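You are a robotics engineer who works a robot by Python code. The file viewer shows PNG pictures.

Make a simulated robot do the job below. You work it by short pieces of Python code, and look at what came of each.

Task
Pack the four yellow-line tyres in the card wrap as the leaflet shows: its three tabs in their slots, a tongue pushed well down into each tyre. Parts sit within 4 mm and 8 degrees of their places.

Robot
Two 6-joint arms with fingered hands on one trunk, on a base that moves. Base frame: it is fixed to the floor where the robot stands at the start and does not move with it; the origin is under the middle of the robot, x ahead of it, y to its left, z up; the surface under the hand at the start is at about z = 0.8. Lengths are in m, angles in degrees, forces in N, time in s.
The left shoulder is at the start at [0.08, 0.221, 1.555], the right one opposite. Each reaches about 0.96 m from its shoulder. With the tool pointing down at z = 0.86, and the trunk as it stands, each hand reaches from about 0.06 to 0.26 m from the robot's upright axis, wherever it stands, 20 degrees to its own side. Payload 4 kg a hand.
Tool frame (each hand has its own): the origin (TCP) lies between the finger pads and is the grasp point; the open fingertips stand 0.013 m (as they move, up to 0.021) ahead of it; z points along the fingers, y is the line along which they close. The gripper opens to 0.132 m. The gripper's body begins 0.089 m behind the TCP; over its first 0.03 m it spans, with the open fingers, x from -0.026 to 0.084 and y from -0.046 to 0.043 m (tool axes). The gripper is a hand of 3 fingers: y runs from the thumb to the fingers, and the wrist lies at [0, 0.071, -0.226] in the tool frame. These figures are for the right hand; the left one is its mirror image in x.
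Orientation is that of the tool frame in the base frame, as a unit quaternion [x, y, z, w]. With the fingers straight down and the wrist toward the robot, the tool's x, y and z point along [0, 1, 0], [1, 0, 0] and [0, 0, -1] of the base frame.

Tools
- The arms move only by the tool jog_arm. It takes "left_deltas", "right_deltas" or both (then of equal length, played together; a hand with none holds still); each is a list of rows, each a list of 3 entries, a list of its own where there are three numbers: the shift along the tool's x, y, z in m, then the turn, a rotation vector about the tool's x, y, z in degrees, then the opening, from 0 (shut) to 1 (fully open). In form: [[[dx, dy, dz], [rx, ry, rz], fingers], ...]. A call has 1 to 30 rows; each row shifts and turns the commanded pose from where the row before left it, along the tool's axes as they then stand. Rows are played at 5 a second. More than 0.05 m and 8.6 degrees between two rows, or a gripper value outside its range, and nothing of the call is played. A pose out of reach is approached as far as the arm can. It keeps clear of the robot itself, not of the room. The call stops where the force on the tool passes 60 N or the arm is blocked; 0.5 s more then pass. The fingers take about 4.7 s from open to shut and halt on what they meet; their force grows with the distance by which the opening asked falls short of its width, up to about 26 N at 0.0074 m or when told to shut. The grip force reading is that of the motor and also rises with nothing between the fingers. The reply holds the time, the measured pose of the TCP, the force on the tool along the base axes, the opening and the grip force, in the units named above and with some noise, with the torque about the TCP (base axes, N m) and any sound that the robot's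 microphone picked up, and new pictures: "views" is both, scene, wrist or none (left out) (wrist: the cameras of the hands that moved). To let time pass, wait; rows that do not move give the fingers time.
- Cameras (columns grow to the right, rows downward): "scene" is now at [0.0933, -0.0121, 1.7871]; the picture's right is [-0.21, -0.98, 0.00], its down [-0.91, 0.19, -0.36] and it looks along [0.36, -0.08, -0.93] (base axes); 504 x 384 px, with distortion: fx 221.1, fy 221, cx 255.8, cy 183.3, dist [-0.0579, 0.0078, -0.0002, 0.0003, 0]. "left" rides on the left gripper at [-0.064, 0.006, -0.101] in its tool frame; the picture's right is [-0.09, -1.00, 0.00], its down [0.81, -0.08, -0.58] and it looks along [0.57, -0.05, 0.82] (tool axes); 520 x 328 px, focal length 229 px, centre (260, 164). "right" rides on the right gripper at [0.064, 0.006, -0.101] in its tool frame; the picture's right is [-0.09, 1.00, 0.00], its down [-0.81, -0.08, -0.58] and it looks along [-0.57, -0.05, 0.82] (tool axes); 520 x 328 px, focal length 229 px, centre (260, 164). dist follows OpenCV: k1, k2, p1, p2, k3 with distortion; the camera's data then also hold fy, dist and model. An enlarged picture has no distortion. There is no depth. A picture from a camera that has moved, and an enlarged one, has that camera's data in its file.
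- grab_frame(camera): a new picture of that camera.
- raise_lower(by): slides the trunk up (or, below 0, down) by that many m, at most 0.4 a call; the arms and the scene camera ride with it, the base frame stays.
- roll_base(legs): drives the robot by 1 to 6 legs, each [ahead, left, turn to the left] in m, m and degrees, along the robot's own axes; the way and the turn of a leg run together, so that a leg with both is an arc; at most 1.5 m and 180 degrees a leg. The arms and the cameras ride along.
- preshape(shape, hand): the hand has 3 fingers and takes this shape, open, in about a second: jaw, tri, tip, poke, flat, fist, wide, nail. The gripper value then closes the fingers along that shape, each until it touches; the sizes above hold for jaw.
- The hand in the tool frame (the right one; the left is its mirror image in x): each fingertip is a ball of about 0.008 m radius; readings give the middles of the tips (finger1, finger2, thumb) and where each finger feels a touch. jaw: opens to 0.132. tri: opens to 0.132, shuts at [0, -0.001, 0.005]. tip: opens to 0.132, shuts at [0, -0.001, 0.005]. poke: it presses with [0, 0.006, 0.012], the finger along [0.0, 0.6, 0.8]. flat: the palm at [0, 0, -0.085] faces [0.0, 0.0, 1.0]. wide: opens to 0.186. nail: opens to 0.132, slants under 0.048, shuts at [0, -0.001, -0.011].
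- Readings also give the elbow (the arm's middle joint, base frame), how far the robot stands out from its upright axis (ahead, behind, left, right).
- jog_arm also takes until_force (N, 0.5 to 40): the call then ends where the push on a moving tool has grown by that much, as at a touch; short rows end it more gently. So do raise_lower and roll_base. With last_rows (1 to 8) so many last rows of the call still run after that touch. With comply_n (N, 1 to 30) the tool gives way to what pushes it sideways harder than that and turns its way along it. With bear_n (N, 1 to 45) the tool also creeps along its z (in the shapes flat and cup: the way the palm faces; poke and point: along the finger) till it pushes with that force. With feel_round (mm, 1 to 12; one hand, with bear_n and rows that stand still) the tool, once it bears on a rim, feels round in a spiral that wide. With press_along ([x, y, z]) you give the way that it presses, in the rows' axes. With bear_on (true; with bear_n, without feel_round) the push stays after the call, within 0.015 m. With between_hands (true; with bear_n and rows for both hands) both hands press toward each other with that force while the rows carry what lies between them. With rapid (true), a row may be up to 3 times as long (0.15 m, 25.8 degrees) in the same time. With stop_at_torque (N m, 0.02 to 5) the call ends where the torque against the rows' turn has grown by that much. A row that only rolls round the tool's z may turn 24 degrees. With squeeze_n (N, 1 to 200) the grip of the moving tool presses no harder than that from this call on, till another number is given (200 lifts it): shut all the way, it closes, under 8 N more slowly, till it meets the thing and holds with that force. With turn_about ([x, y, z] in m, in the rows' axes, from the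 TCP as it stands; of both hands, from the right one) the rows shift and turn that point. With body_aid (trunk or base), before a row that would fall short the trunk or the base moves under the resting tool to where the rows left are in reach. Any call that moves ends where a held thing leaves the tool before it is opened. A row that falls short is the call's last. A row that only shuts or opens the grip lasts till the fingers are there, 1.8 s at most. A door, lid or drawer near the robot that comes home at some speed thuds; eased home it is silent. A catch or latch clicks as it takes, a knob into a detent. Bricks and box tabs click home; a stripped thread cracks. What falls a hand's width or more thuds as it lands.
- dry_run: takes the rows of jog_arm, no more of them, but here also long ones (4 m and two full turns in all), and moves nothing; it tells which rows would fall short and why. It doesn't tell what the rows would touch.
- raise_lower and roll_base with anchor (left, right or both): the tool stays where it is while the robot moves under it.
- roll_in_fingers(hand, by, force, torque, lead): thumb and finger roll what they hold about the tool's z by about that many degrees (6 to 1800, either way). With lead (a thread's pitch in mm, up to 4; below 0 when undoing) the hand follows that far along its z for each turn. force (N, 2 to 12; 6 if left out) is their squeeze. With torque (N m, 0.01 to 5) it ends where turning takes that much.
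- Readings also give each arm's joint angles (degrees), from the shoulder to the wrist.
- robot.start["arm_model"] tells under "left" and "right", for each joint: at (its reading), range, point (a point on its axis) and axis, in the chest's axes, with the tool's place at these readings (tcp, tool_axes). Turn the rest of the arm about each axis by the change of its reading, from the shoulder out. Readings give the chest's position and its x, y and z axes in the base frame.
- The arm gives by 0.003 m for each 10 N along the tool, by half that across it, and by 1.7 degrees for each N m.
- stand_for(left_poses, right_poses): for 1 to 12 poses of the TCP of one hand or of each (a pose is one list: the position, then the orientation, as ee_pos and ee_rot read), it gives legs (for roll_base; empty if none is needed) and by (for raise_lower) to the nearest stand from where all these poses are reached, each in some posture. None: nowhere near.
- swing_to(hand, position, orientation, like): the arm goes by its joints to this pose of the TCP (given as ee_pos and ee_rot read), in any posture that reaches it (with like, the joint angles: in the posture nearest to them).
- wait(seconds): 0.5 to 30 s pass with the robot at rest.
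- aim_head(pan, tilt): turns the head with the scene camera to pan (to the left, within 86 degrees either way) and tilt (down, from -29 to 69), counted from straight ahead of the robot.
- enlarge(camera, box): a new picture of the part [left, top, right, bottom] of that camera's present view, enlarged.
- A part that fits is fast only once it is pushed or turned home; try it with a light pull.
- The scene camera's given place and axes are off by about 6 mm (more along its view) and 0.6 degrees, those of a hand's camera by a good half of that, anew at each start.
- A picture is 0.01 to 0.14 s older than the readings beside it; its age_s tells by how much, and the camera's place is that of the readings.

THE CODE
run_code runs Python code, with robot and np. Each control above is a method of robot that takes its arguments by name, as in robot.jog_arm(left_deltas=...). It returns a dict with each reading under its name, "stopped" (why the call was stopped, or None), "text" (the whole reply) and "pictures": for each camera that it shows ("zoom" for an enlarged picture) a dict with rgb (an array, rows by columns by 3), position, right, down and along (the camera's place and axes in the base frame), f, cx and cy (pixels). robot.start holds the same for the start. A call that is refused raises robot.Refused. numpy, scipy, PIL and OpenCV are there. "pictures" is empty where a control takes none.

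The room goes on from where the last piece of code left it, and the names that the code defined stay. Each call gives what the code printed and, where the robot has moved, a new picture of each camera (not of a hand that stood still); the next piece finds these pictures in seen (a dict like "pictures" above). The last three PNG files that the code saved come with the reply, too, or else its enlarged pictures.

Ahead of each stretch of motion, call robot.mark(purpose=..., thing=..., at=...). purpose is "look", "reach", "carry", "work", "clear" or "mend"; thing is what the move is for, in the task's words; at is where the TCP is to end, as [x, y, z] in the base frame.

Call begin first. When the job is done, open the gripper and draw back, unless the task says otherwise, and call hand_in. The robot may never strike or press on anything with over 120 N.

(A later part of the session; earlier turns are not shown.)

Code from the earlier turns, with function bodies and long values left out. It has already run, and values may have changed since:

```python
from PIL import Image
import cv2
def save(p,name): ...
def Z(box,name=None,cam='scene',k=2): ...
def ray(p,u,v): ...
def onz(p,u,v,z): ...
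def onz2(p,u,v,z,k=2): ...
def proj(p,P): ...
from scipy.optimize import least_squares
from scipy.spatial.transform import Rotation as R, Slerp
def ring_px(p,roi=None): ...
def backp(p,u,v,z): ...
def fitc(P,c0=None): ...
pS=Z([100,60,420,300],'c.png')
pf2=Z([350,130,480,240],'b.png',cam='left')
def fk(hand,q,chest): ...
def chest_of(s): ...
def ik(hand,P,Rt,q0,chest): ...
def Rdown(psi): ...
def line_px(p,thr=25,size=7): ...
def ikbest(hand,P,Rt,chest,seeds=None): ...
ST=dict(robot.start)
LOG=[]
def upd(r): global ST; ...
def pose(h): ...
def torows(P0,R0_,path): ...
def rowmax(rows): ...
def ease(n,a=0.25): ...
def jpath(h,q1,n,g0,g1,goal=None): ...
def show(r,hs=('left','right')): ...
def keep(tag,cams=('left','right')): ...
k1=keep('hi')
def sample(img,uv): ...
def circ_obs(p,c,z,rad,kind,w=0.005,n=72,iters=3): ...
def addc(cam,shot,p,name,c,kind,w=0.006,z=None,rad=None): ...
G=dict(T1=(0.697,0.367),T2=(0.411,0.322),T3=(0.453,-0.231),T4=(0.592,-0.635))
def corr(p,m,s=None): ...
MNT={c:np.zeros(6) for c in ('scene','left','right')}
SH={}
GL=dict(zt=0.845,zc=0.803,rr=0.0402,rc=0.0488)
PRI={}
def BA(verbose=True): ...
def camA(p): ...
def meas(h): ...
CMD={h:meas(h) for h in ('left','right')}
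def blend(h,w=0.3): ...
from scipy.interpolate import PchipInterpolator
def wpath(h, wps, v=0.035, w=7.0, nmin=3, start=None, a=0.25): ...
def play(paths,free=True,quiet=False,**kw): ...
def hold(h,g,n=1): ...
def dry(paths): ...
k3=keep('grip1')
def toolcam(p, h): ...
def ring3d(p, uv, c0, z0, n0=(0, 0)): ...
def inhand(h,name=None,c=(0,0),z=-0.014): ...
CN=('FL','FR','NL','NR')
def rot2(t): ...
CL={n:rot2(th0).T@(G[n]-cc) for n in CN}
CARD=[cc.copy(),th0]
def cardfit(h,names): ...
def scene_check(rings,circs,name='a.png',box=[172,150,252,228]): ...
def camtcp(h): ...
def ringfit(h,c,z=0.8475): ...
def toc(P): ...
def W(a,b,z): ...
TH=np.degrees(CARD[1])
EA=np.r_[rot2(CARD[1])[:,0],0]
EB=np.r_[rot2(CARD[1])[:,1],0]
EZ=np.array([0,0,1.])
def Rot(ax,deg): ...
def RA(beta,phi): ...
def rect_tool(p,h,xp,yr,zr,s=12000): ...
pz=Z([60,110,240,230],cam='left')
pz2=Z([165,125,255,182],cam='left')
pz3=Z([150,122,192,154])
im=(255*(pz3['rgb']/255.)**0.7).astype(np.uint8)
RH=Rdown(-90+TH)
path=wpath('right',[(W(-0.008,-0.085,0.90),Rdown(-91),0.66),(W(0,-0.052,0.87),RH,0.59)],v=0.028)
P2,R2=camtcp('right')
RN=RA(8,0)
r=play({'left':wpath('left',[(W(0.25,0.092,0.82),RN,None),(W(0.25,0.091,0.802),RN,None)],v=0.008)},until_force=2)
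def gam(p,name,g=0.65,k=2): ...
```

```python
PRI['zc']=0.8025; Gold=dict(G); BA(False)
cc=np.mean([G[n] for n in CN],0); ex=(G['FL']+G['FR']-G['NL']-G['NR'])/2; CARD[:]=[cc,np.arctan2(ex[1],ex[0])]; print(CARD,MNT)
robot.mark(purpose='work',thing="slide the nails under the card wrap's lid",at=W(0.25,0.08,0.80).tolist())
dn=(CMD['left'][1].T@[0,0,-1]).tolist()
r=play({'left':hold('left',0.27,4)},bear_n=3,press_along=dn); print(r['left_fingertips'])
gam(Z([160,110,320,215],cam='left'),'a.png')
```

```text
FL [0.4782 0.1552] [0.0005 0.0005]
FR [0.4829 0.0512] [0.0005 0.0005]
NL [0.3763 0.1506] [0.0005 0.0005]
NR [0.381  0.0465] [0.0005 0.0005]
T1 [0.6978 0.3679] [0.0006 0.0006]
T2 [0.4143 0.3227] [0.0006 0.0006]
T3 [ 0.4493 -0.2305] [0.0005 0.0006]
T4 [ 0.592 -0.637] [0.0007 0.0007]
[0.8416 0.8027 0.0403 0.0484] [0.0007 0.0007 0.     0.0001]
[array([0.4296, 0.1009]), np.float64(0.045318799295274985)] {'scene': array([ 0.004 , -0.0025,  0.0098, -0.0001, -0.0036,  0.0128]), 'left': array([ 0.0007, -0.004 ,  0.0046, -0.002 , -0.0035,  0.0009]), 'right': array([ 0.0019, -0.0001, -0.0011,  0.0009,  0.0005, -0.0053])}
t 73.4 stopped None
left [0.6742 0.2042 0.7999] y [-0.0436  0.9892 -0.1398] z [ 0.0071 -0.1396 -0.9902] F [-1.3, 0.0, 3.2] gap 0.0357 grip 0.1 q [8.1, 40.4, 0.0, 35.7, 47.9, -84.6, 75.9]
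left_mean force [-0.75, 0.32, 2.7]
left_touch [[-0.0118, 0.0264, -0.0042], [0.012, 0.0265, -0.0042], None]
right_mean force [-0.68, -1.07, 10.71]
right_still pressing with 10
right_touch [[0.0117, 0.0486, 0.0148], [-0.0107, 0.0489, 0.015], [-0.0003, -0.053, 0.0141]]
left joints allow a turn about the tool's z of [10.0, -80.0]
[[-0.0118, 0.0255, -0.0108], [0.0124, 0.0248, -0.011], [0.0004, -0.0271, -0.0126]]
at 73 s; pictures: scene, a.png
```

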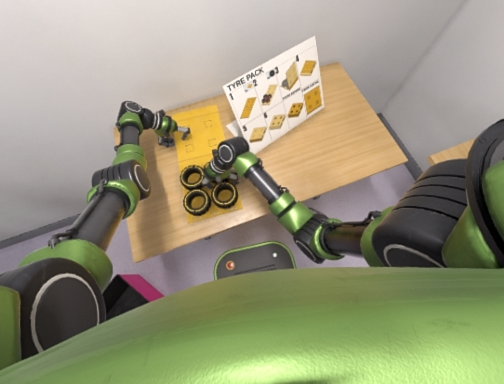

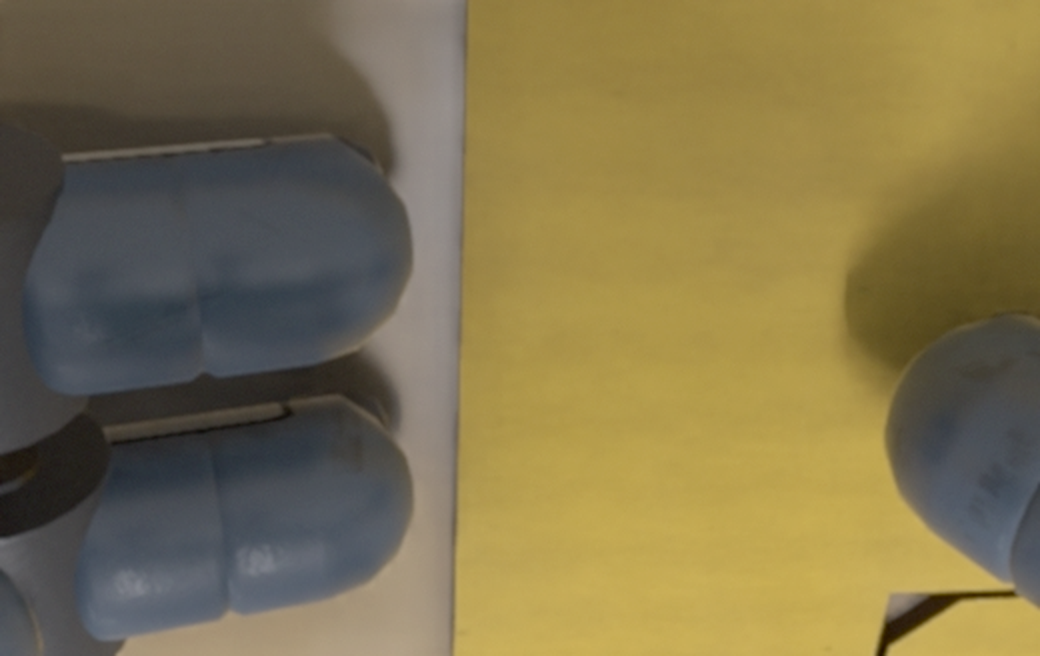

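```python
P,Rt=CMD['left']
r=play({'left':[(P-EB*d,Rt,0.27) for d in (0.002,0.004,0.006,0.0075,0.0075,0.0075,0.0075)]},bear_n=3,press_along=dn); print(r['left_fingertips'],r['left_ft_torque'],toc(CMD['left'][0]))
gam(Z([160,110,320,215],cam='left'),'a.png'); gam(Z([155,124,197,156]),'b.png',.8)
```

```text
t 75.4 stopped None
left [0.674  0.1969 0.8021] y [-0.0436  0.9892 -0.1398] z [ 0.0071 -0.1396 -0.9902] F [-0.3, 1.7, 2.9] gap 0.0358 grip 0.0 q [7.5, 39.8, 0.0, 36.9, 48.0, -84.6, 76.8]
left_mean force [-0.3, 1.79, 2.42]
left_touch [[-0.0121, 0.0247, -0.003], [0.0111, 0.0235, -0.0035], None]
right_mean force [-0.47, -0.1, 11.12]
right_still pressing with 10
right_touch [[0.0111, 0.0486, 0.0139], [-0.0112, 0.0489, 0.0141], [-0.0004, -0.0523, 0.0136]]
left joints allow a turn about the tool's z of [10.0, -80.0]
[[-0.0125, 0.026, -0.0109], [0.0118, 0.0261, -0.0117], [0.0004, -0.0271, -0.0126]] [0.08, 0.01, 0.0] [0.2493 0.0848]
at 75 s; pictures: scene, left, a.png, b.png
```

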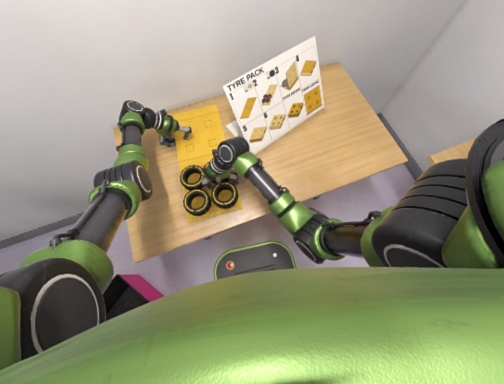

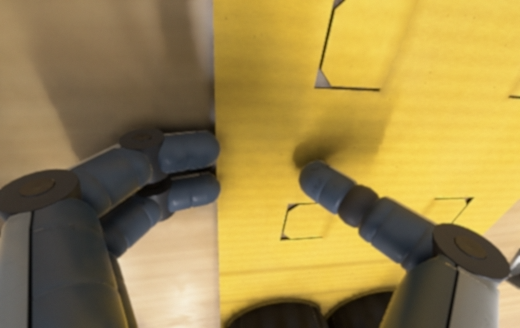

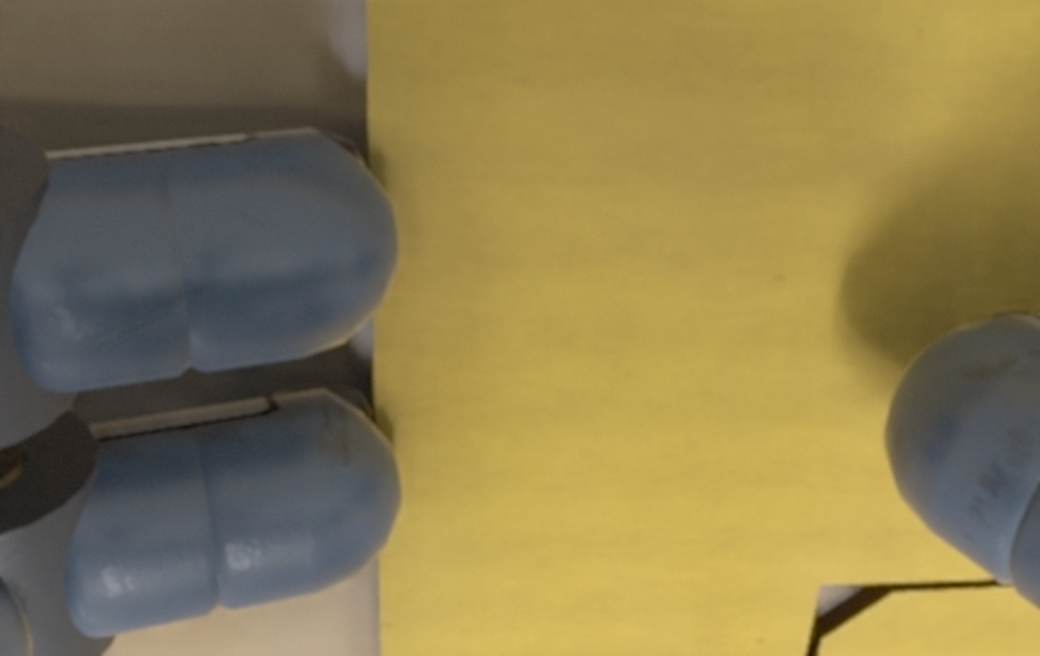

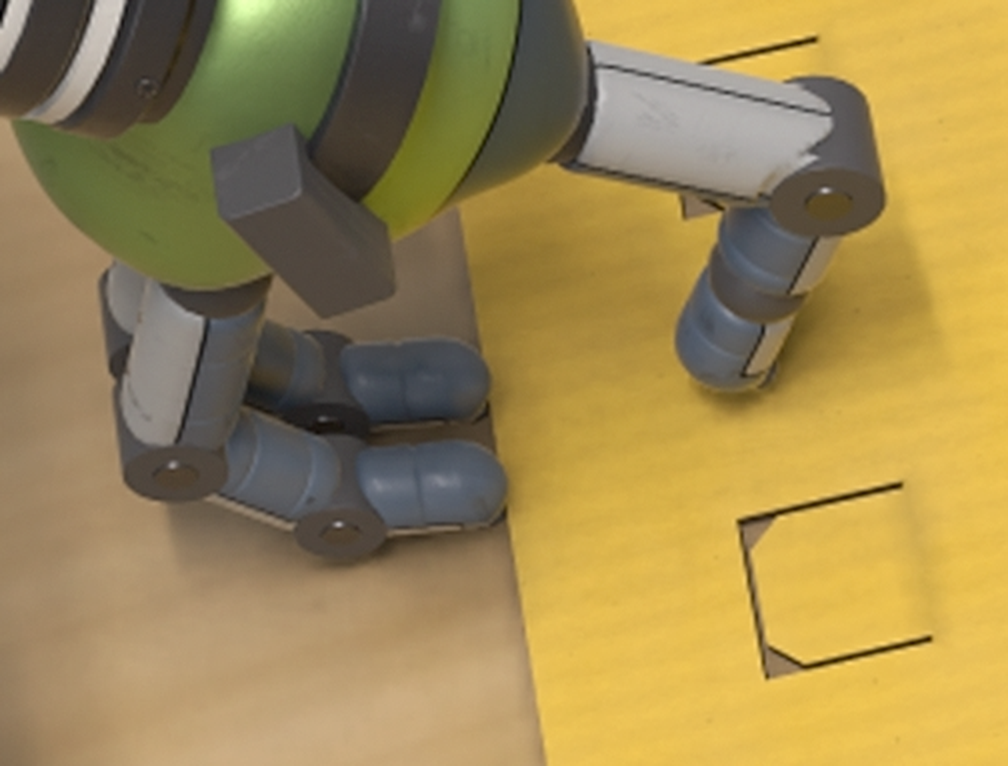

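```python
P,Rt=CMD['left']
r=play({'left':[(P-EB*d,Rt,0.27) for d in (0.0012,0.0025,0.0025,0.0025,0.0025)]},bear_n=3,press_along=dn); print(r['left_fingertips'],r['left_ft_torque'],toc(CMD['left'][0]))
gam(Z([160,110,320,215],cam='left'),'a.png'); gam(Z([155,124,197,156]),'b.png',.8)
```

```text
t 76.6 stopped None
left [0.6751 0.195  0.8012] y [-0.0435  0.9892 -0.1398] z [ 0.0091 -0.1395 -0.9902] F [0.3, 4.6, 3.2] gap 0.0356 grip 0.1 q [7.3, 39.9, 0.0, 36.8, 48.0, -84.4, 76.9]
left_mean force [0.05, 4.35, 2.98]
left_touch [[-0.0112, 0.0208, -0.0048], [0.0114, 0.0213, -0.0051], None]
right_mean force [-2.4, -0.98, 10.48]
right_still pressing with 10
right_touch [[0.0115, 0.0486, 0.0139], [-0.0111, 0.0494, 0.0141], [0.0002, -0.052, 0.014]]
left joints allow a turn about the tool's z of [10.0, -80.0]
[[-0.0125, 0.026, -0.0109], [0.0118, 0.0261, -0.0117], [0.0004, -0.0271, -0.0126]] [0.05, 0.03, -0.03] [0.2498 0.0827]
at 77 s; pictures: scene, a.png, b.png
```

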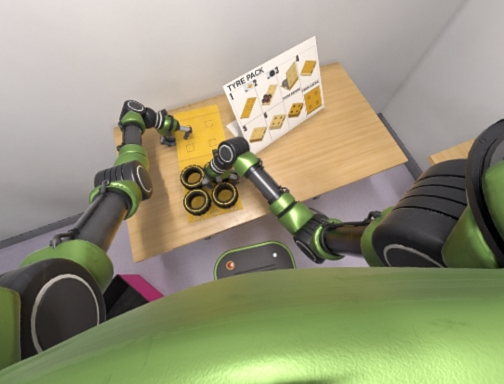

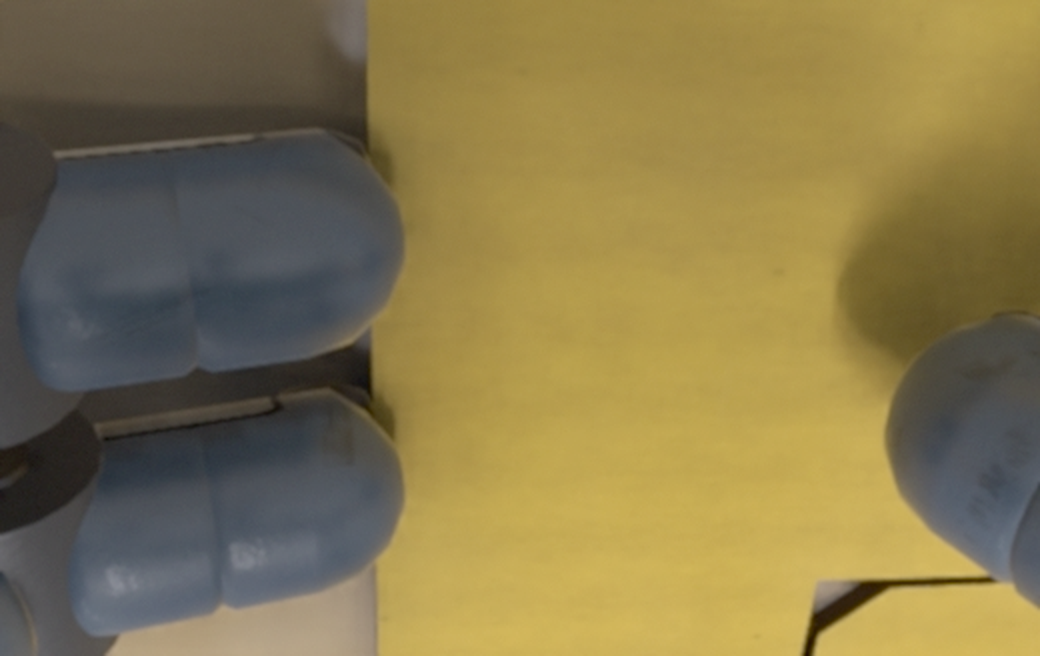

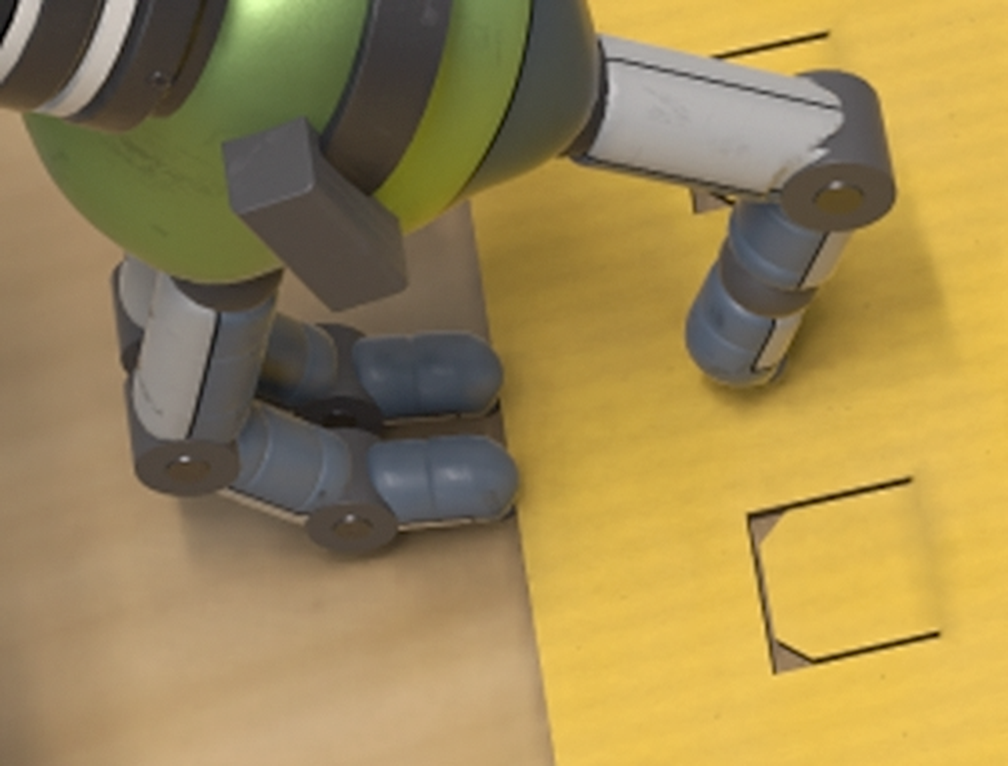

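```python
P0n,R0n=CMD['left']; H1=W(0.1028,0,0.802)
def arc(phi,din=0.,dbeta=0.):
    c=P0n+R0n@[0,0.020,-0.005]; Rb=Rot(-EA,dbeta); P=c+Rb@(P0n-c)-EB*din; Rp=Rot(-EB,phi)
    return H1+Rp@(P-H1),Rp@Rb@R0n,0.27
robot.mark(purpose='work',thing="fold the card wrap's lid up",at=arc(8)[0].tolist())
r=play({'left':[arc(1,0.0002,1),arc(2.5,0.0004,2.5),arc(5,0.0005,5),arc(8,0.0005,8)]+[arc(8,0.0005,8)]*2},free=False); print(r['left_fingertips'],r['left_ft_torque'])
gam(Z([160,110,320,215],cam='left'),'a.png'); gam(Z([145,100,240,172]),'b.png',.8)
```

```text
t 78.2 stopped None
left [0.6728 0.1925 0.8235] y [-0.0072  0.9616 -0.2745] z [ 0.15   -0.2704 -0.951 ] F [0.0, -0.7, 1.0] gap 0.0352 grip 0.1 q [10.2, 31.9, 0.0, 51.4, 56.4, -87.9, 73.4]
left_mean force [0.09, -0.25, 0.75]
right_mean force [-0.18, 0.73, 9.82]
right_still pressing with 10
right_touch [[0.0124, 0.0493, 0.0143], [-0.0117, 0.0495, 0.0139], [0.0015, -0.0541, 0.0127]]
left joints allow a turn about the tool's z of [260.0, -80.0]
[[-0.0123, 0.0254, -0.0101], [0.0118, 0.0261, -0.0117], [0.0004, -0.0271, -0.0126]] [0.01, -0.01, -0.01]
at 78 s; pictures: scene, left, a.png, b.png
```

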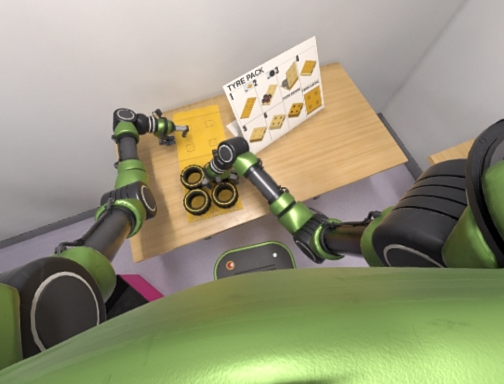

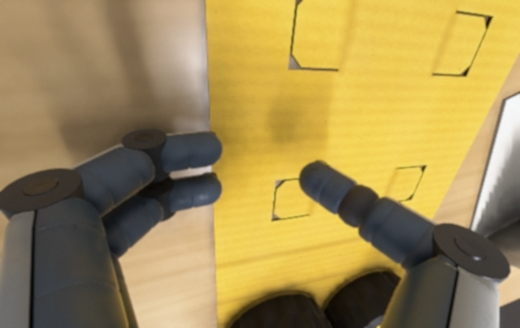

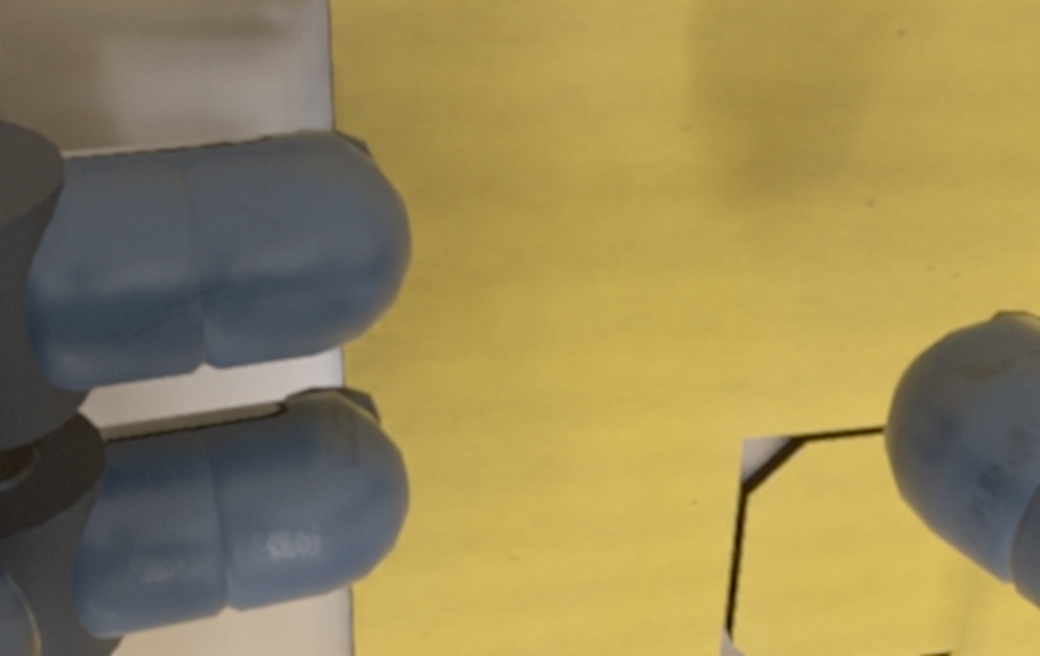

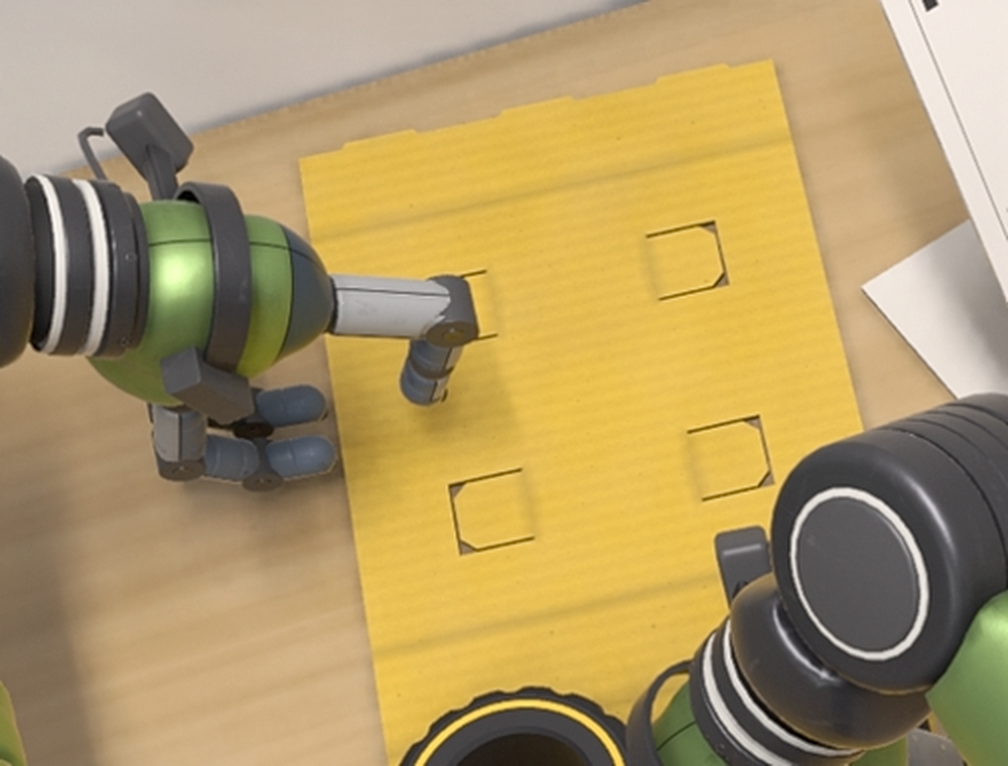

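```python
rh=[x for x in LOG if abs(x.get('time_s',0)-62.4)<0.05][0]; Ph=np.array(rh['left_ee_pos']); Rh=R.from_quat(rh['left_ee_rot']).as_matrix()
qs=corr(pz3,MNT['scene']); qt=toolcam(pz,'left'); qt2=toolcam(pz2,'left')
def sc(u,v): return (u+.5)/3-.5+20,(v+.5)/3-.5+60
def scp(Pt): uv=proj(qs,Ph+Rh@np.array(Pt)); return (uv-[20,60]+.5)*3-.5
print('ball centres in scene',scp(rh['left_fingertips'][0]),scp(rh['left_fingertips'][1]),scp(rh['left_fingertips'][2]))
print('ball in hand',proj(qt2,np.array(rh['left_fingertips'][0]))*2)
def draw_sphere(im,f,c,r_,cam,col):
    d=np.array(c)-cam; d/=np.linalg.norm(d); u=np.cross(d,[0,1,0.]);u/=np.linalg.norm(u);v=np.cross(d,u)
    p=np.array([f(np.array(c)+r_*(u*np.cos(a)+v*np.sin(a))) for a in np.linspace(0,6.3,50)]); cv2.polylines(im,[p.astype(np.int32)],True,col,1)
im=np.array(Image.fromarray((255*(pz3['rgb']/255.)**0.7).astype(np.uint8)[60:300,20:380]).resize((1080,720),Image.LANCZOS))
for t in rh['left_fingertips']: draw_sphere(im,scp,t,0.008,Rh.T@(qs['position']-Ph),(255,0,0))
Image.fromarray(im).save('a.png')
im=np.array(Image.fromarray((255*(pz['rgb']/255.)**0.6).astype(np.uint8)).resize((1040,656),Image.LANCZOS))
for t in rh['left_fingertips'][:2]: draw_sphere(im,lambda P:proj(qt,P)*2,t,0.008,qt['position'],(255,0,0))
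Image.fromarray(im).save('b.png')
im=np.array(Image.fromarray((255*(pf2['rgb']/255.)**0.6).astype(np.uint8)).resize((1040,656),Image.LANCZOS))
GL['zt']=0.8444
pn=Z([145,100,240,172]); qn=corr(pn,MNT['scene'])
print([toc(onz2(qn,u,v,0.8027)) for u,v in ((299,158),(773,59),(449,485),(759,416))])
gam(Z([190,150,250,196]),'c.png',.7)
```

```text
ball centres in scene [497.0229 289.6045] [517.4473 460.8257] [951.353  260.4059]
ball in hand [425.5794 254.7497]
[array([0.4042, 0.1009]), array([ 0.4018, -0.1115]), array([0.2212, 0.0619]), array([ 0.2198, -0.0684])]
at 78 s; pictures: a.png, b.png, c.png
```

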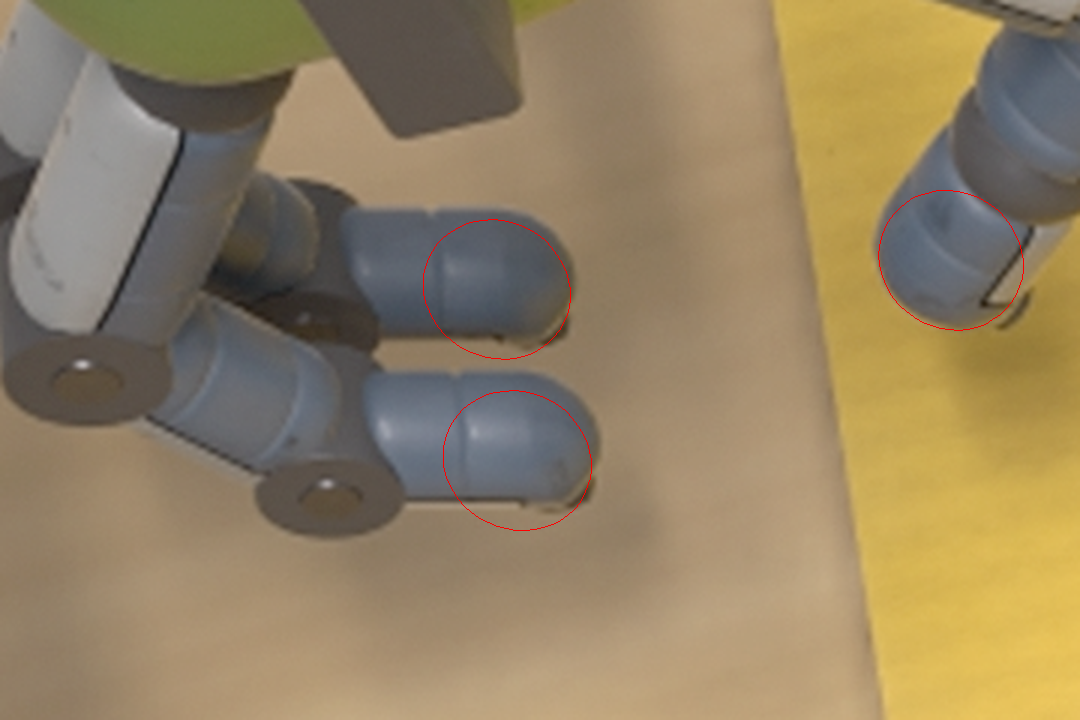

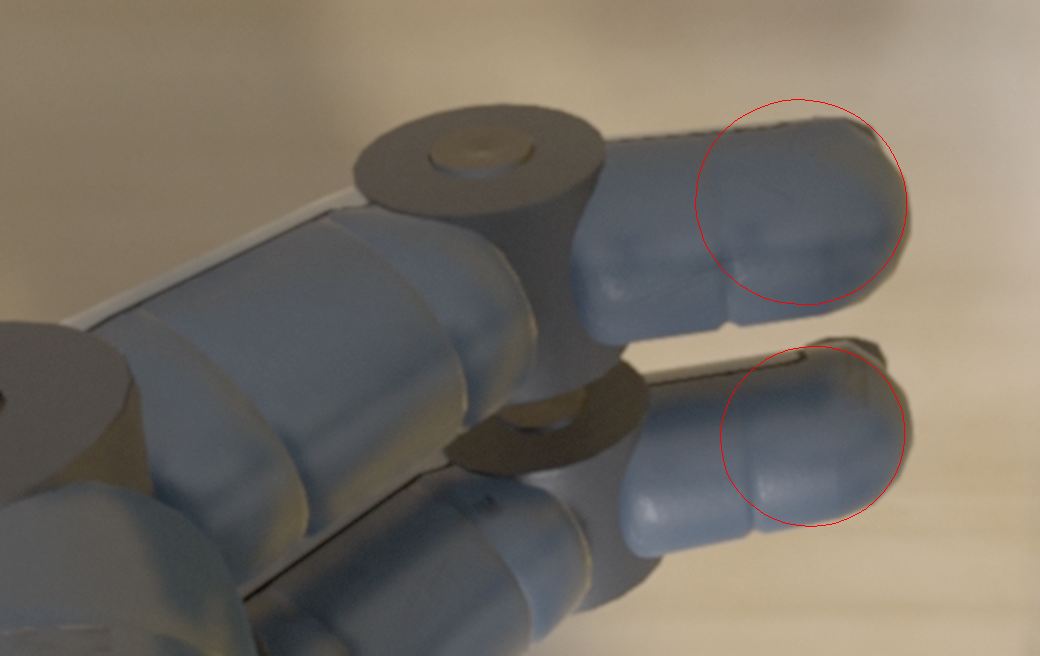

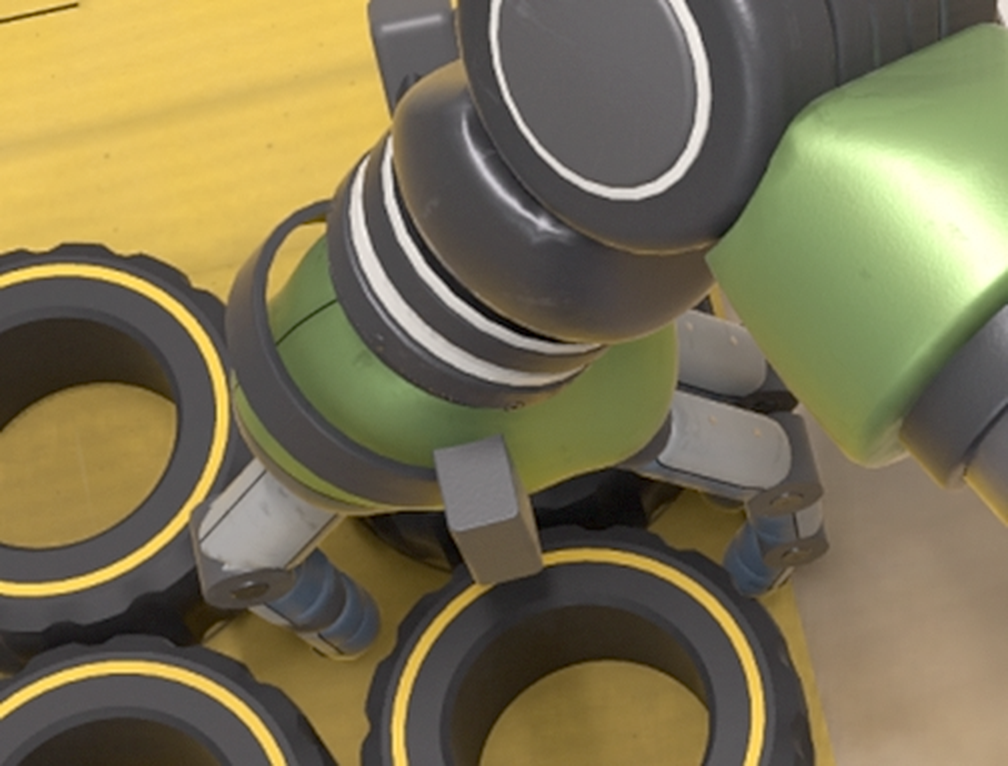

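```python
b1=np.array([-0.012,0.0262,-0.0107]);b2=np.array([0.012,0.0262,-0.0107])
oh=np.array([806,219])-proj(qt,b1)*2; os_=np.array([526,438])-scp(b2); oh2=np.array([820,437])-proj(qt,b2)*2
s=least_squares(lambda x:np.r_[proj(qt,np.array([-x[0],x[1],x[2]]))*2+oh-[480,161],scp(x)+os_-[330,497]],[.02,.047,-.02],x_scale=.001); print(s.x,s.fun,'slant',np.degrees(np.arctan2(s.x[1]-b2[1],b2[2]-s.x[2])))
# nail outline points on the near finger, seen from two sides, put on the finger's mid plane
for uv in ((878,343),(886,364),(850,337),(808,341)):
    o,d=ray(qt,*((np.array(uv)-oh2)/2)); print('hand',uv,[(np.round((o+d*(x-o[0])/d[0]-b2)*1000,1)).tolist() for x in (0.009,0.012,0.015)])
for uv in ((594,482),(586,503),(560,512),(527,508)):
    o,d=ray(qs,*sc(*(np.array(uv)-os_))); o=Rh.T@(o-Ph);d=Rh.T@d; print('scene',uv,[(np.round((o+d*(x-o[0])/d[0]-b2)*1000,1)).tolist() for x in (0.009,0.012,0.015)])
pS2=Z([100,60,420,300]); q=corr(pS,MNT['scene'],SH['s0'])
for n,uv in dict(tFL=(108,278),tNL=(176,640),tfar2=(400,188),tnear2=(800,410),leafBL=(483,358),leafback=(414,276),leafBR=(672,232)).items(): print(n,onz2(q,*uv,0.8))
save(k1['left'],'a.png'); gam(Z([0,80,200,330]),'b.png',.8)
```

```text
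[ 0.019   0.0469 -0.0176] [ 0.1498 -0.2239 -0.2902 -0.2946] slant 71.56562531234148
hand (878, 343) [[-3.0, -3.5, 10.4], [-0.0, -2.8, 14.2], [3.0, -2.1, 18.1]]
hand (886, 364) [[-3.0, -4.8, 7.3], [-0.0, -4.1, 11.0], [3.0, -3.5, 14.8]]
hand (850, 337) [[-3.0, -0.8, 11.0], [-0.0, 0.1, 14.9], [3.0, 0.9, 18.7]]
hand (808, 341) [[-3.0, 3.0, 9.9], [-0.0, 3.9, 13.7], [3.0, 4.9, 17.6]]
scene (594, 482) [[-3.0, -2.5, 15.0], [0.0, -3.7, 11.0], [3.0, -4.9, 6.9]]
scene (586, 503) [[-3.0, -0.2, 18.6], [0.0, -1.4, 14.5], [3.0, -2.6, 10.5]]
scene (560, 512) [[-3.0, 3.2, 19.1], [0.0, 1.9, 15.1], [3.0, 0.7, 11.0]]
scene (527, 508) [[-3.0, 6.2, 16.9], [0.0, 5.0, 12.9], [3.0, 3.7, 8.9]]
tFL [0.8249 0.4978 0.8   ]
tNL [0.2119 0.4122 0.8   ]
tfar2 [ 0.8986 -0.0206  0.8   ]
tnear2 [ 0.3402 -0.5587  0.8   ]
leafBL [ 0.5368 -0.0948  0.8   ]
leafback [ 0.7125 -0.0129  0.8   ]
leafBR [ 0.6996 -0.4681  0.8   ]
at 78 s; pictures: a.png, b.png
```

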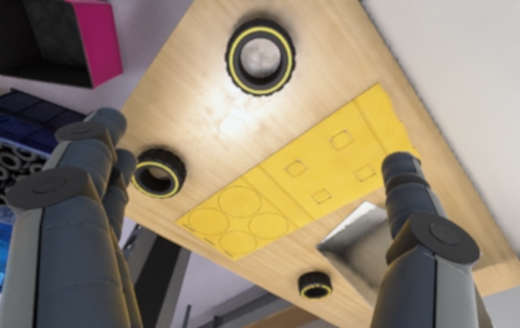

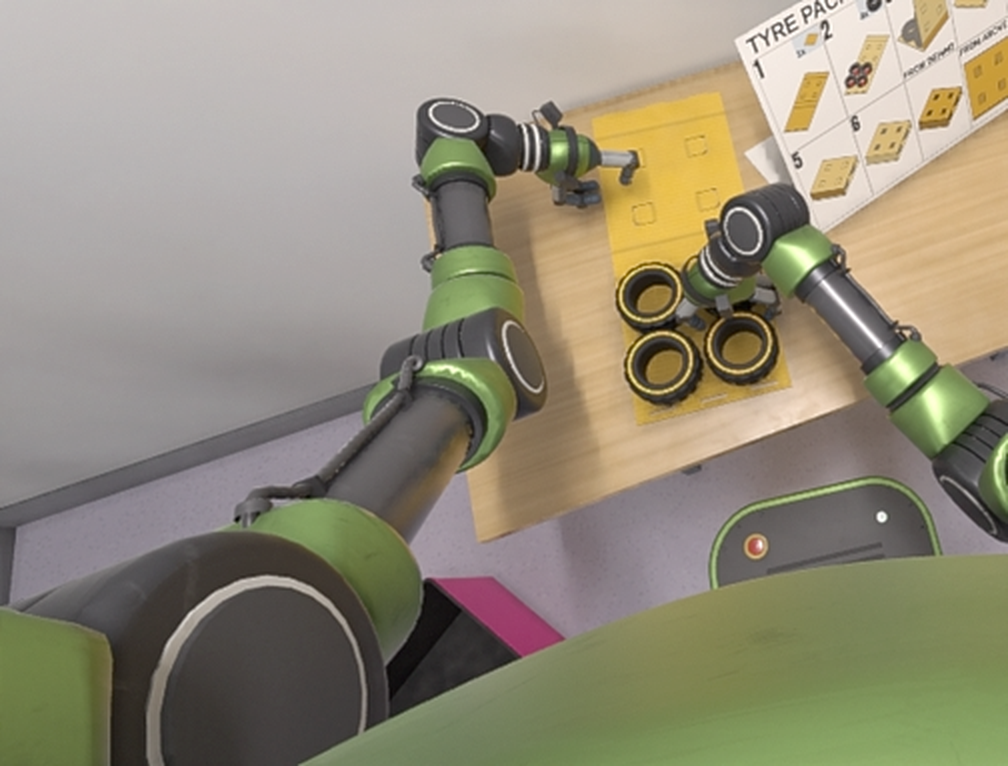

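```python
for x in LOG[-7:]:
    Rt=R.from_quat(x['right_ee_rot']).as_matrix()
    print(x['time_s'],'R',x['right_ft_torque'],x.get('right_mean force'),x['right_joint angles'],round(np.degrees(np.arctan2(Rt[1,1],Rt[0,1])),2),'L',x.get('left_mean force'),x['left_ft_torque'])
print(LOG[-1]['text'])
q=corr(Z([172,150,252,228],'a.png'),MNT['scene'])
for n in CN:
    uv,x=circ_obs(q,G[n],0.8444,0.0403,'ring',0.006); print(n,None if uv is None else (len(uv),toc(x)-CL[n]))
q=toolcam(k3['left'],'left'); o,d=ray(q,118,130); Pd=o+d*(-0.019-o[0])/d[0]; print(Pd,np.degrees(np.arctan2(Pd[1]-0.0472,0.005-Pd[2])))
```

```text
68.2 R [-0.05, 0.01, -0.01] None [-29.4, 3.6, 0.0, 96.2, 35.4, -81.0, 117.3] -87.82 L None [-0.01, 0.05, -0.02]
69.4 R [-0.28, 0.09, -0.14] [-1.84, -0.34, 9.81] [-29.6, 3.9, 0.0, 95.7, 35.1, -81.0, 117.3] -87.48 L [-0.08, 0.07, 0.06] [-0.02, -0.03, -0.01]
71.9 R [0.05, 0.01, -0.08] None [-29.6, 3.8, 0.0, 95.8, 35.0, -80.9, 117.1] -87.36 L None [0.0, 0.0, 0.0]
73.4 R [-0.01, 0.02, -0.07] [-0.68, -1.07, 10.71] [-29.6, 3.9, 0.0, 95.8, 35.1, -81.0, 117.1] -87.25 L [-0.75, 0.32, 2.7] [0.07, -0.03, 0.04]
75.4 R [-0.11, -0.03, -0.05] [-0.47, -0.1, 11.12] [-29.6, 3.9, 0.0, 95.8, 35.2, -80.9, 117.0] -87.25 L [-0.3, 1.79, 2.42] [0.08, 0.01, 0.0]
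76.6 R [-0.1, -0.02, -0.12] [-2.4, -0.98, 10.48] [-29.5, 3.8, 0.0, 95.8, 35.2, -80.9, 117.1] -87.59 L [0.05, 4.35, 2.98] [0.05, 0.03, -0.03]
78.2 R [-0.25, 0.03, -0.08] [-0.18, 0.73, 9.82] [-29.6, 3.9, 0.0, 95.7, 35.1, -81.0, 117.2] -87.36 L [0.09, -0.25, 0.75] [0.01, -0.01, -0.01]
time_s: 78.2
left_ee_pos: [0.6728, 0.1925, 0.8235]
left_ee_rot: [-0.014, 0.988, -0.138, 0.074]
left_contact_force: [0.0, -0.7, 1.0]
left_mean force: [0.09, -0.25, 0.75]
left_ft_torque: [0.01, -0.01, -0.01]
left_finger_gap: 0.0352
left_gripper_force: 0.1
left_shape: nail
left_fingertips: [[-0.0123, 0.0254, -0.0101], [0.0118, 0.0261, -0.0117], [0.0004, -0.0271, -0.0126]]
left_joint angles: [10.2, 31.9, 0.0, 51.4, 56.4, -87.9, 73.4]
left_elbow: [0.3075, 0.2588, 1.097]
right_ee_pos: [0.4323, 0.0494, 0.8165]
right_ee_rot: [1.0, 0.023, 0.0, 0.004]
right_contact_force: [-1.3, 0.9, 10.1]
right_mean force: [-0.18, 0.73, 9.82]
right_still pressing with: 10
right_ft_torque: [-0.25, 0.03, -0.08]
right_finger_gap: 0.0781
right_gripper_force: 0.0
right_shape: jaw
right_fingertips: [[0.0126, 0.0467, 0.0047], [-0.0116, 0.0479, 0.005], [-0.0004, -0.0492, 0.0039]]
right_touch: [[0.0124, 0.0493, 0.0143], [-0.0117, 0.0495, 0.0139], [0.0015, -0.0541, 0.0127]]
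right_joint angles: [-29.6, 3.9, 0.0, 95.7, 35.1, -81.0, 117.2]
right_elbow: [0.1369, -0.1874, 1.0227]
left joints allow a turn about the tool's z of: [260.0, -80.0]
trunk travel left (down, up): [-0.648, 0.192]
robot x, y, heading: [-0.0027, 0.0015, -0.0]
stands out: [0.743, 0.29, 0.382, 0.318]
chest position: [0.0024, 0.0005, 1.3954]
chest axes: [[1.0, 0.0, -0.0018], [0.0, 1.0, -0.0006], [0.0018, 0.0006, 1.0]]
head pan, tilt: [-12.0, 68.4]
FL (72, array([ 0.0005, -0.0018]))
FR None
NL (72, array([0.0006, 0.0012]))
NR (68, array([-0.0003, -0.0007]))
[-0.019   0.0576 -0.0139] 28.76096736623472
at 78 s; pictures: a.png
```

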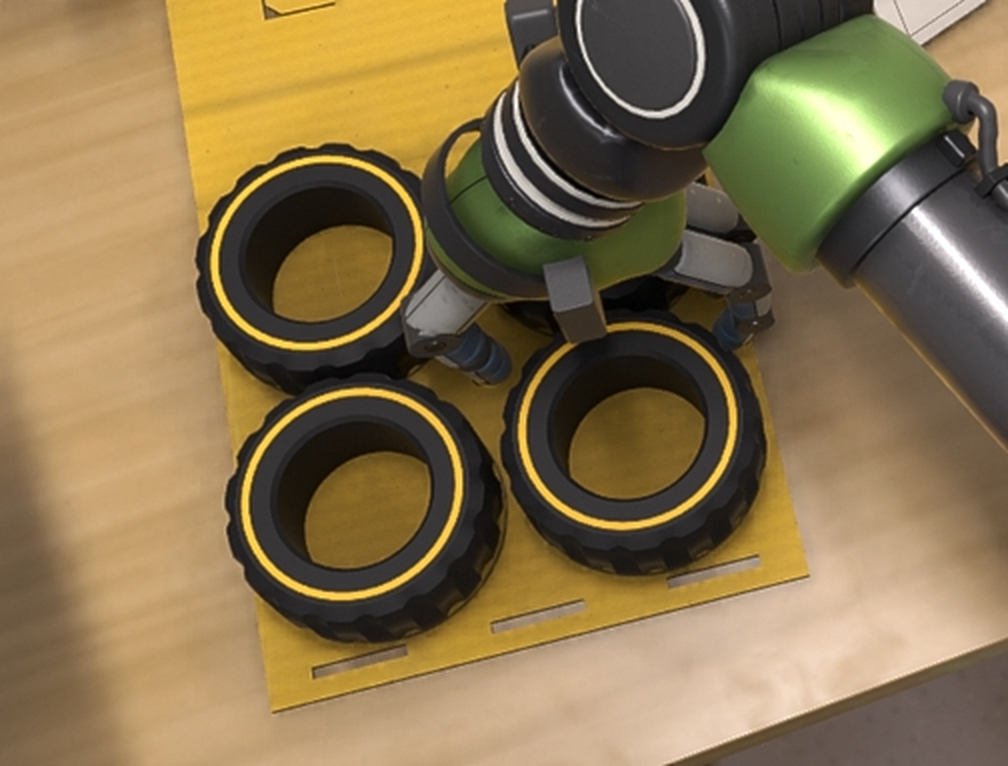

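```python
CARD0=[CARD[0].copy(),CARD[1]]
CARD[:]=[CARD[0]+rot2(CARD[1])@[0.0003,-0.0008],CARD[1]-np.radians(0.6)]
def axes():
    global TH,EA,EB
    TH=np.degrees(CARD[1]); EA=np.r_[rot2(CARD[1])[:,0],0]; EB=np.r_[rot2(CARD[1])[:,1],0]
axes()
TE0=np.array([0.2119,0.4122]);TE1=np.array([0.8249,0.4978]); te=(TE1-TE0)/np.linalg.norm(TE1-TE0); tn=np.array([-te[1],te[0]])
def over(P): return (np.asarray(P)[:2]-TE0)@tn
def towall(P): return (TE1-np.asarray(P)[:2])@te
def simdrag(D,pathxy,c=0.17,com=(0.035,0)):
    X=CARD[0]+rot2(CARD[1])@com; th=CARD[1]; Dl=np.array(D)-com; mw=1
    for Pn in pathxy:
        rv=rot2(th)@Dl; dv=Pn-(X+rv); rp=np.array([-rv[1],rv[0]])
        v=np.linalg.solve(np.eye(2)+np.outer(rp,rp)/c**2,dv); X=X+v; th+=rp@v/c**2
        C=X-rot2(th)@com; mw=min(mw,min(towall(C+rot2(th)@[0.405,s*0.106]) for s in (1,-1)))
    return C,np.degrees(th),over(C+rot2(th)@[0.357,0.106]),C+rot2(th)@[0.357,0.106],mw,(C+rot2(th)@[-0.1155,0.106]-TE0)@te
D=(0.253,0.085); D0=W(*D,0)[:2]; print(D0)
for end,mid in (((0.55,0.43),(0.625,0.32)),((0.57,0.435),(0.635,0.32)),((0.53,0.42),(0.615,0.315))):
    fp=PchipInterpolator([0,.5,1],np.array([D0,mid,end])); xy=fp(np.linspace(0,1,300))
    for c in (0.12,0.17): print(end,c,simdrag(D,xy,c))
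ch=chest_of(ST); q0=np.array(ST['left_joint angles'])
for psi in (92,105,120,134):
    Rt=Rot(EZ,psi-92)@RA(12,0); print(psi,ik('left',np.array([0.55,0.41,0.805]),Rt,q0,ch))
```

```text
[0.6798 0.1938]
(0.55, 0.43) 0.12 (array([0.4569, 0.1799]), np.float64(51.01942701623694), np.float64(0.05723090785450976), array([0.5991, 0.5241]), np.float64(0.01403220921010679), np.float64(0.053775047111604024))
(0.55, 0.43) 0.17 (array([0.4255, 0.1939]), np.float64(43.62831801454816), np.float64(0.04858490038971725), array([0.6108, 0.517 ]), np.float64(0.024360338255929787), np.float64(0.025732311577025373))
(0.57, 0.435) 0.12 (array([0.4684, 0.1882]), np.float64(49.050675699841555), np.float64(0.05724858216603859), array([0.6223, 0.5273]), np.float64(0.004660336115515601), np.float64(0.06632362022674655))
(0.57, 0.435) 0.17 (array([0.4392, 0.2023]), np.float64(42.089082979062965), np.float64(0.04880263591900467), array([0.6331, 0.5203]), np.float64(0.014876982545499282), np.float64(0.04102907204403498))
(0.53, 0.42) 0.12 (array([0.4431, 0.1676]), np.float64(52.436988393670184), np.float64(0.05159119121114074), array([0.5768, 0.5152]), np.float64(0.024186377772542636), np.float64(0.03851684028648193))
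(0.53, 0.42) 0.17 (array([0.4097, 0.1817]), np.float64(44.64404133821733), np.float64(0.042715134087629184), array([0.5892, 0.508 ]), np.float64(0.032376400092873014), np.float64(0.00809797920993208))
92 (array([  33.0747,   30.8147,    0.    ,   51.6406,   45.4159, -108.8453,   63.8046]), np.float64(5.594493322331735e-13))
105 (array([  34.2461,   25.6945,    0.    ,   59.9794,   49.5159, -102.3103,   74.4978]), np.float64(5.666203120830983e-13))
120 (array([ 34.9461,  20.0601,   0.    ,  68.6174,  51.7572, -93.1173,  85.943 ]), np.float64(5.595090286656217e-13))
134 (array([ 34.8247,  15.1283,   0.    ,  75.7104,  51.4805, -83.343 ,  96.3734]), np.float64(5.768647301141623e-12))
at 78 s; pictures: none, as the robot has not moved
```

```python
from scipy.interpolate import CubicSpline
DP=np.array([D0,(0.635,0.265),(0.592,0.332),(0.555,0.424)]); tt=np.r_[0,np.cumsum(np.linalg.norm(np.diff(DP,axis=0),axis=1))]; fD=CubicSpline(tt/tt[-1],DP)
for c in (0.12,0.15,0.18): print(c,simdrag(D,fD(np.linspace(0,1,300)),c))
CMD['right']=meas('right'); P,Rt=CMD['right']
robot.mark(purpose='clear',thing='base of the card wrap',at=[0.39,-0.08,0.91])
r=play({'right':wpath('right',[(P+[0,0,0.052],None,None),((0.42,0.0,0.905),Rdown(-92),None),((0.39,-0.08,0.912),Rdown(-100),None)],v=0.024)},free=False); CMD['right']=meas('right')
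blend('left',0.5)
RD=RA(12,0); TIPF=np.array([0,0.026,-0.0108])
robot.mark(purpose='mend',thing="card wrap's lid: the nails did not get under it, so press on it to slide it",at=(W(*D,0.8105)-RD@TIPF).tolist())
r=play({'left':wpath('left',[(W(*D,0.822)-RD@TIPF,RD,None),(W(*D,0.8115)-RD@TIPF,RD,None)],v=0.012,w=4)})
dn=(CMD['left'][1].T@[0,0,-1]).tolist()
q=corr(Z([172,150,252,228],'a.png'),MNT['scene'])
for n in CN:
    uv,x=circ_obs(q,G[n],0.8444,0.0403,'ring',0.006); print(n,None if uv is None else (len(uv),toc(x)-CL[n]))
```

```text
0.12 (array([0.4475, 0.1797]), np.float64(47.681343062152756), np.float64(0.04686216839862857), array([0.6095, 0.515 ]), np.float64(0.032376400092873014), np.float64(0.04461899616595288))
0.15 (array([0.4309, 0.1877]), np.float64(43.721067367795946), np.float64(0.0420681121840207), array([0.6156, 0.5111]), np.float64(0.032376400092873014), np.float64(0.030175327638665844))
0.18 (array([0.4144, 0.1971]), np.float64(39.645939895317476), np.float64(0.03674725359508636), array([0.6217, 0.5065]), np.float64(0.032376400092873014), np.float64(0.016865185625310402))
t 81.3 stopped None
right [ 0.3909 -0.0808  0.9071] y [-0.1753 -0.9845 -0.006 ] z [ 0.0005  0.006  -1.    ] F [0.7, 0.2, 0.8] gap 0.0775 grip 0.1 q [-13.2, -9.0, 0.0, 124.6, 36.7, -95.5, 123.7]
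right joints allow a turn about the tool's z of [40.0, -30.0]
t 82.8 stopped None
left [0.682  0.1659 0.8049] y [-0.0334  0.9778 -0.207 ] z [ 0.0075 -0.2069 -0.9783] F [1.0, -0.1, 2.7] gap 0.0354 grip 0.1 q [5.8, 42.0, 0.0, 32.3, 52.3, -83.2, 75.1]
left_touch [[-0.0121, 0.0272, -0.0022], [0.0126, 0.0264, -0.003], None]
left joints allow a turn about the tool's z of [10.0, -80.0]
FL (72, array([-0.0004, -0.0005]))
FR (72, array([-0.   , -0.001]))
NL (72, array([-0.0003,  0.0014]))
NR (72, array([-0.0001, -0.0005]))
at 83 s; pictures: scene, right, left, a.png
```

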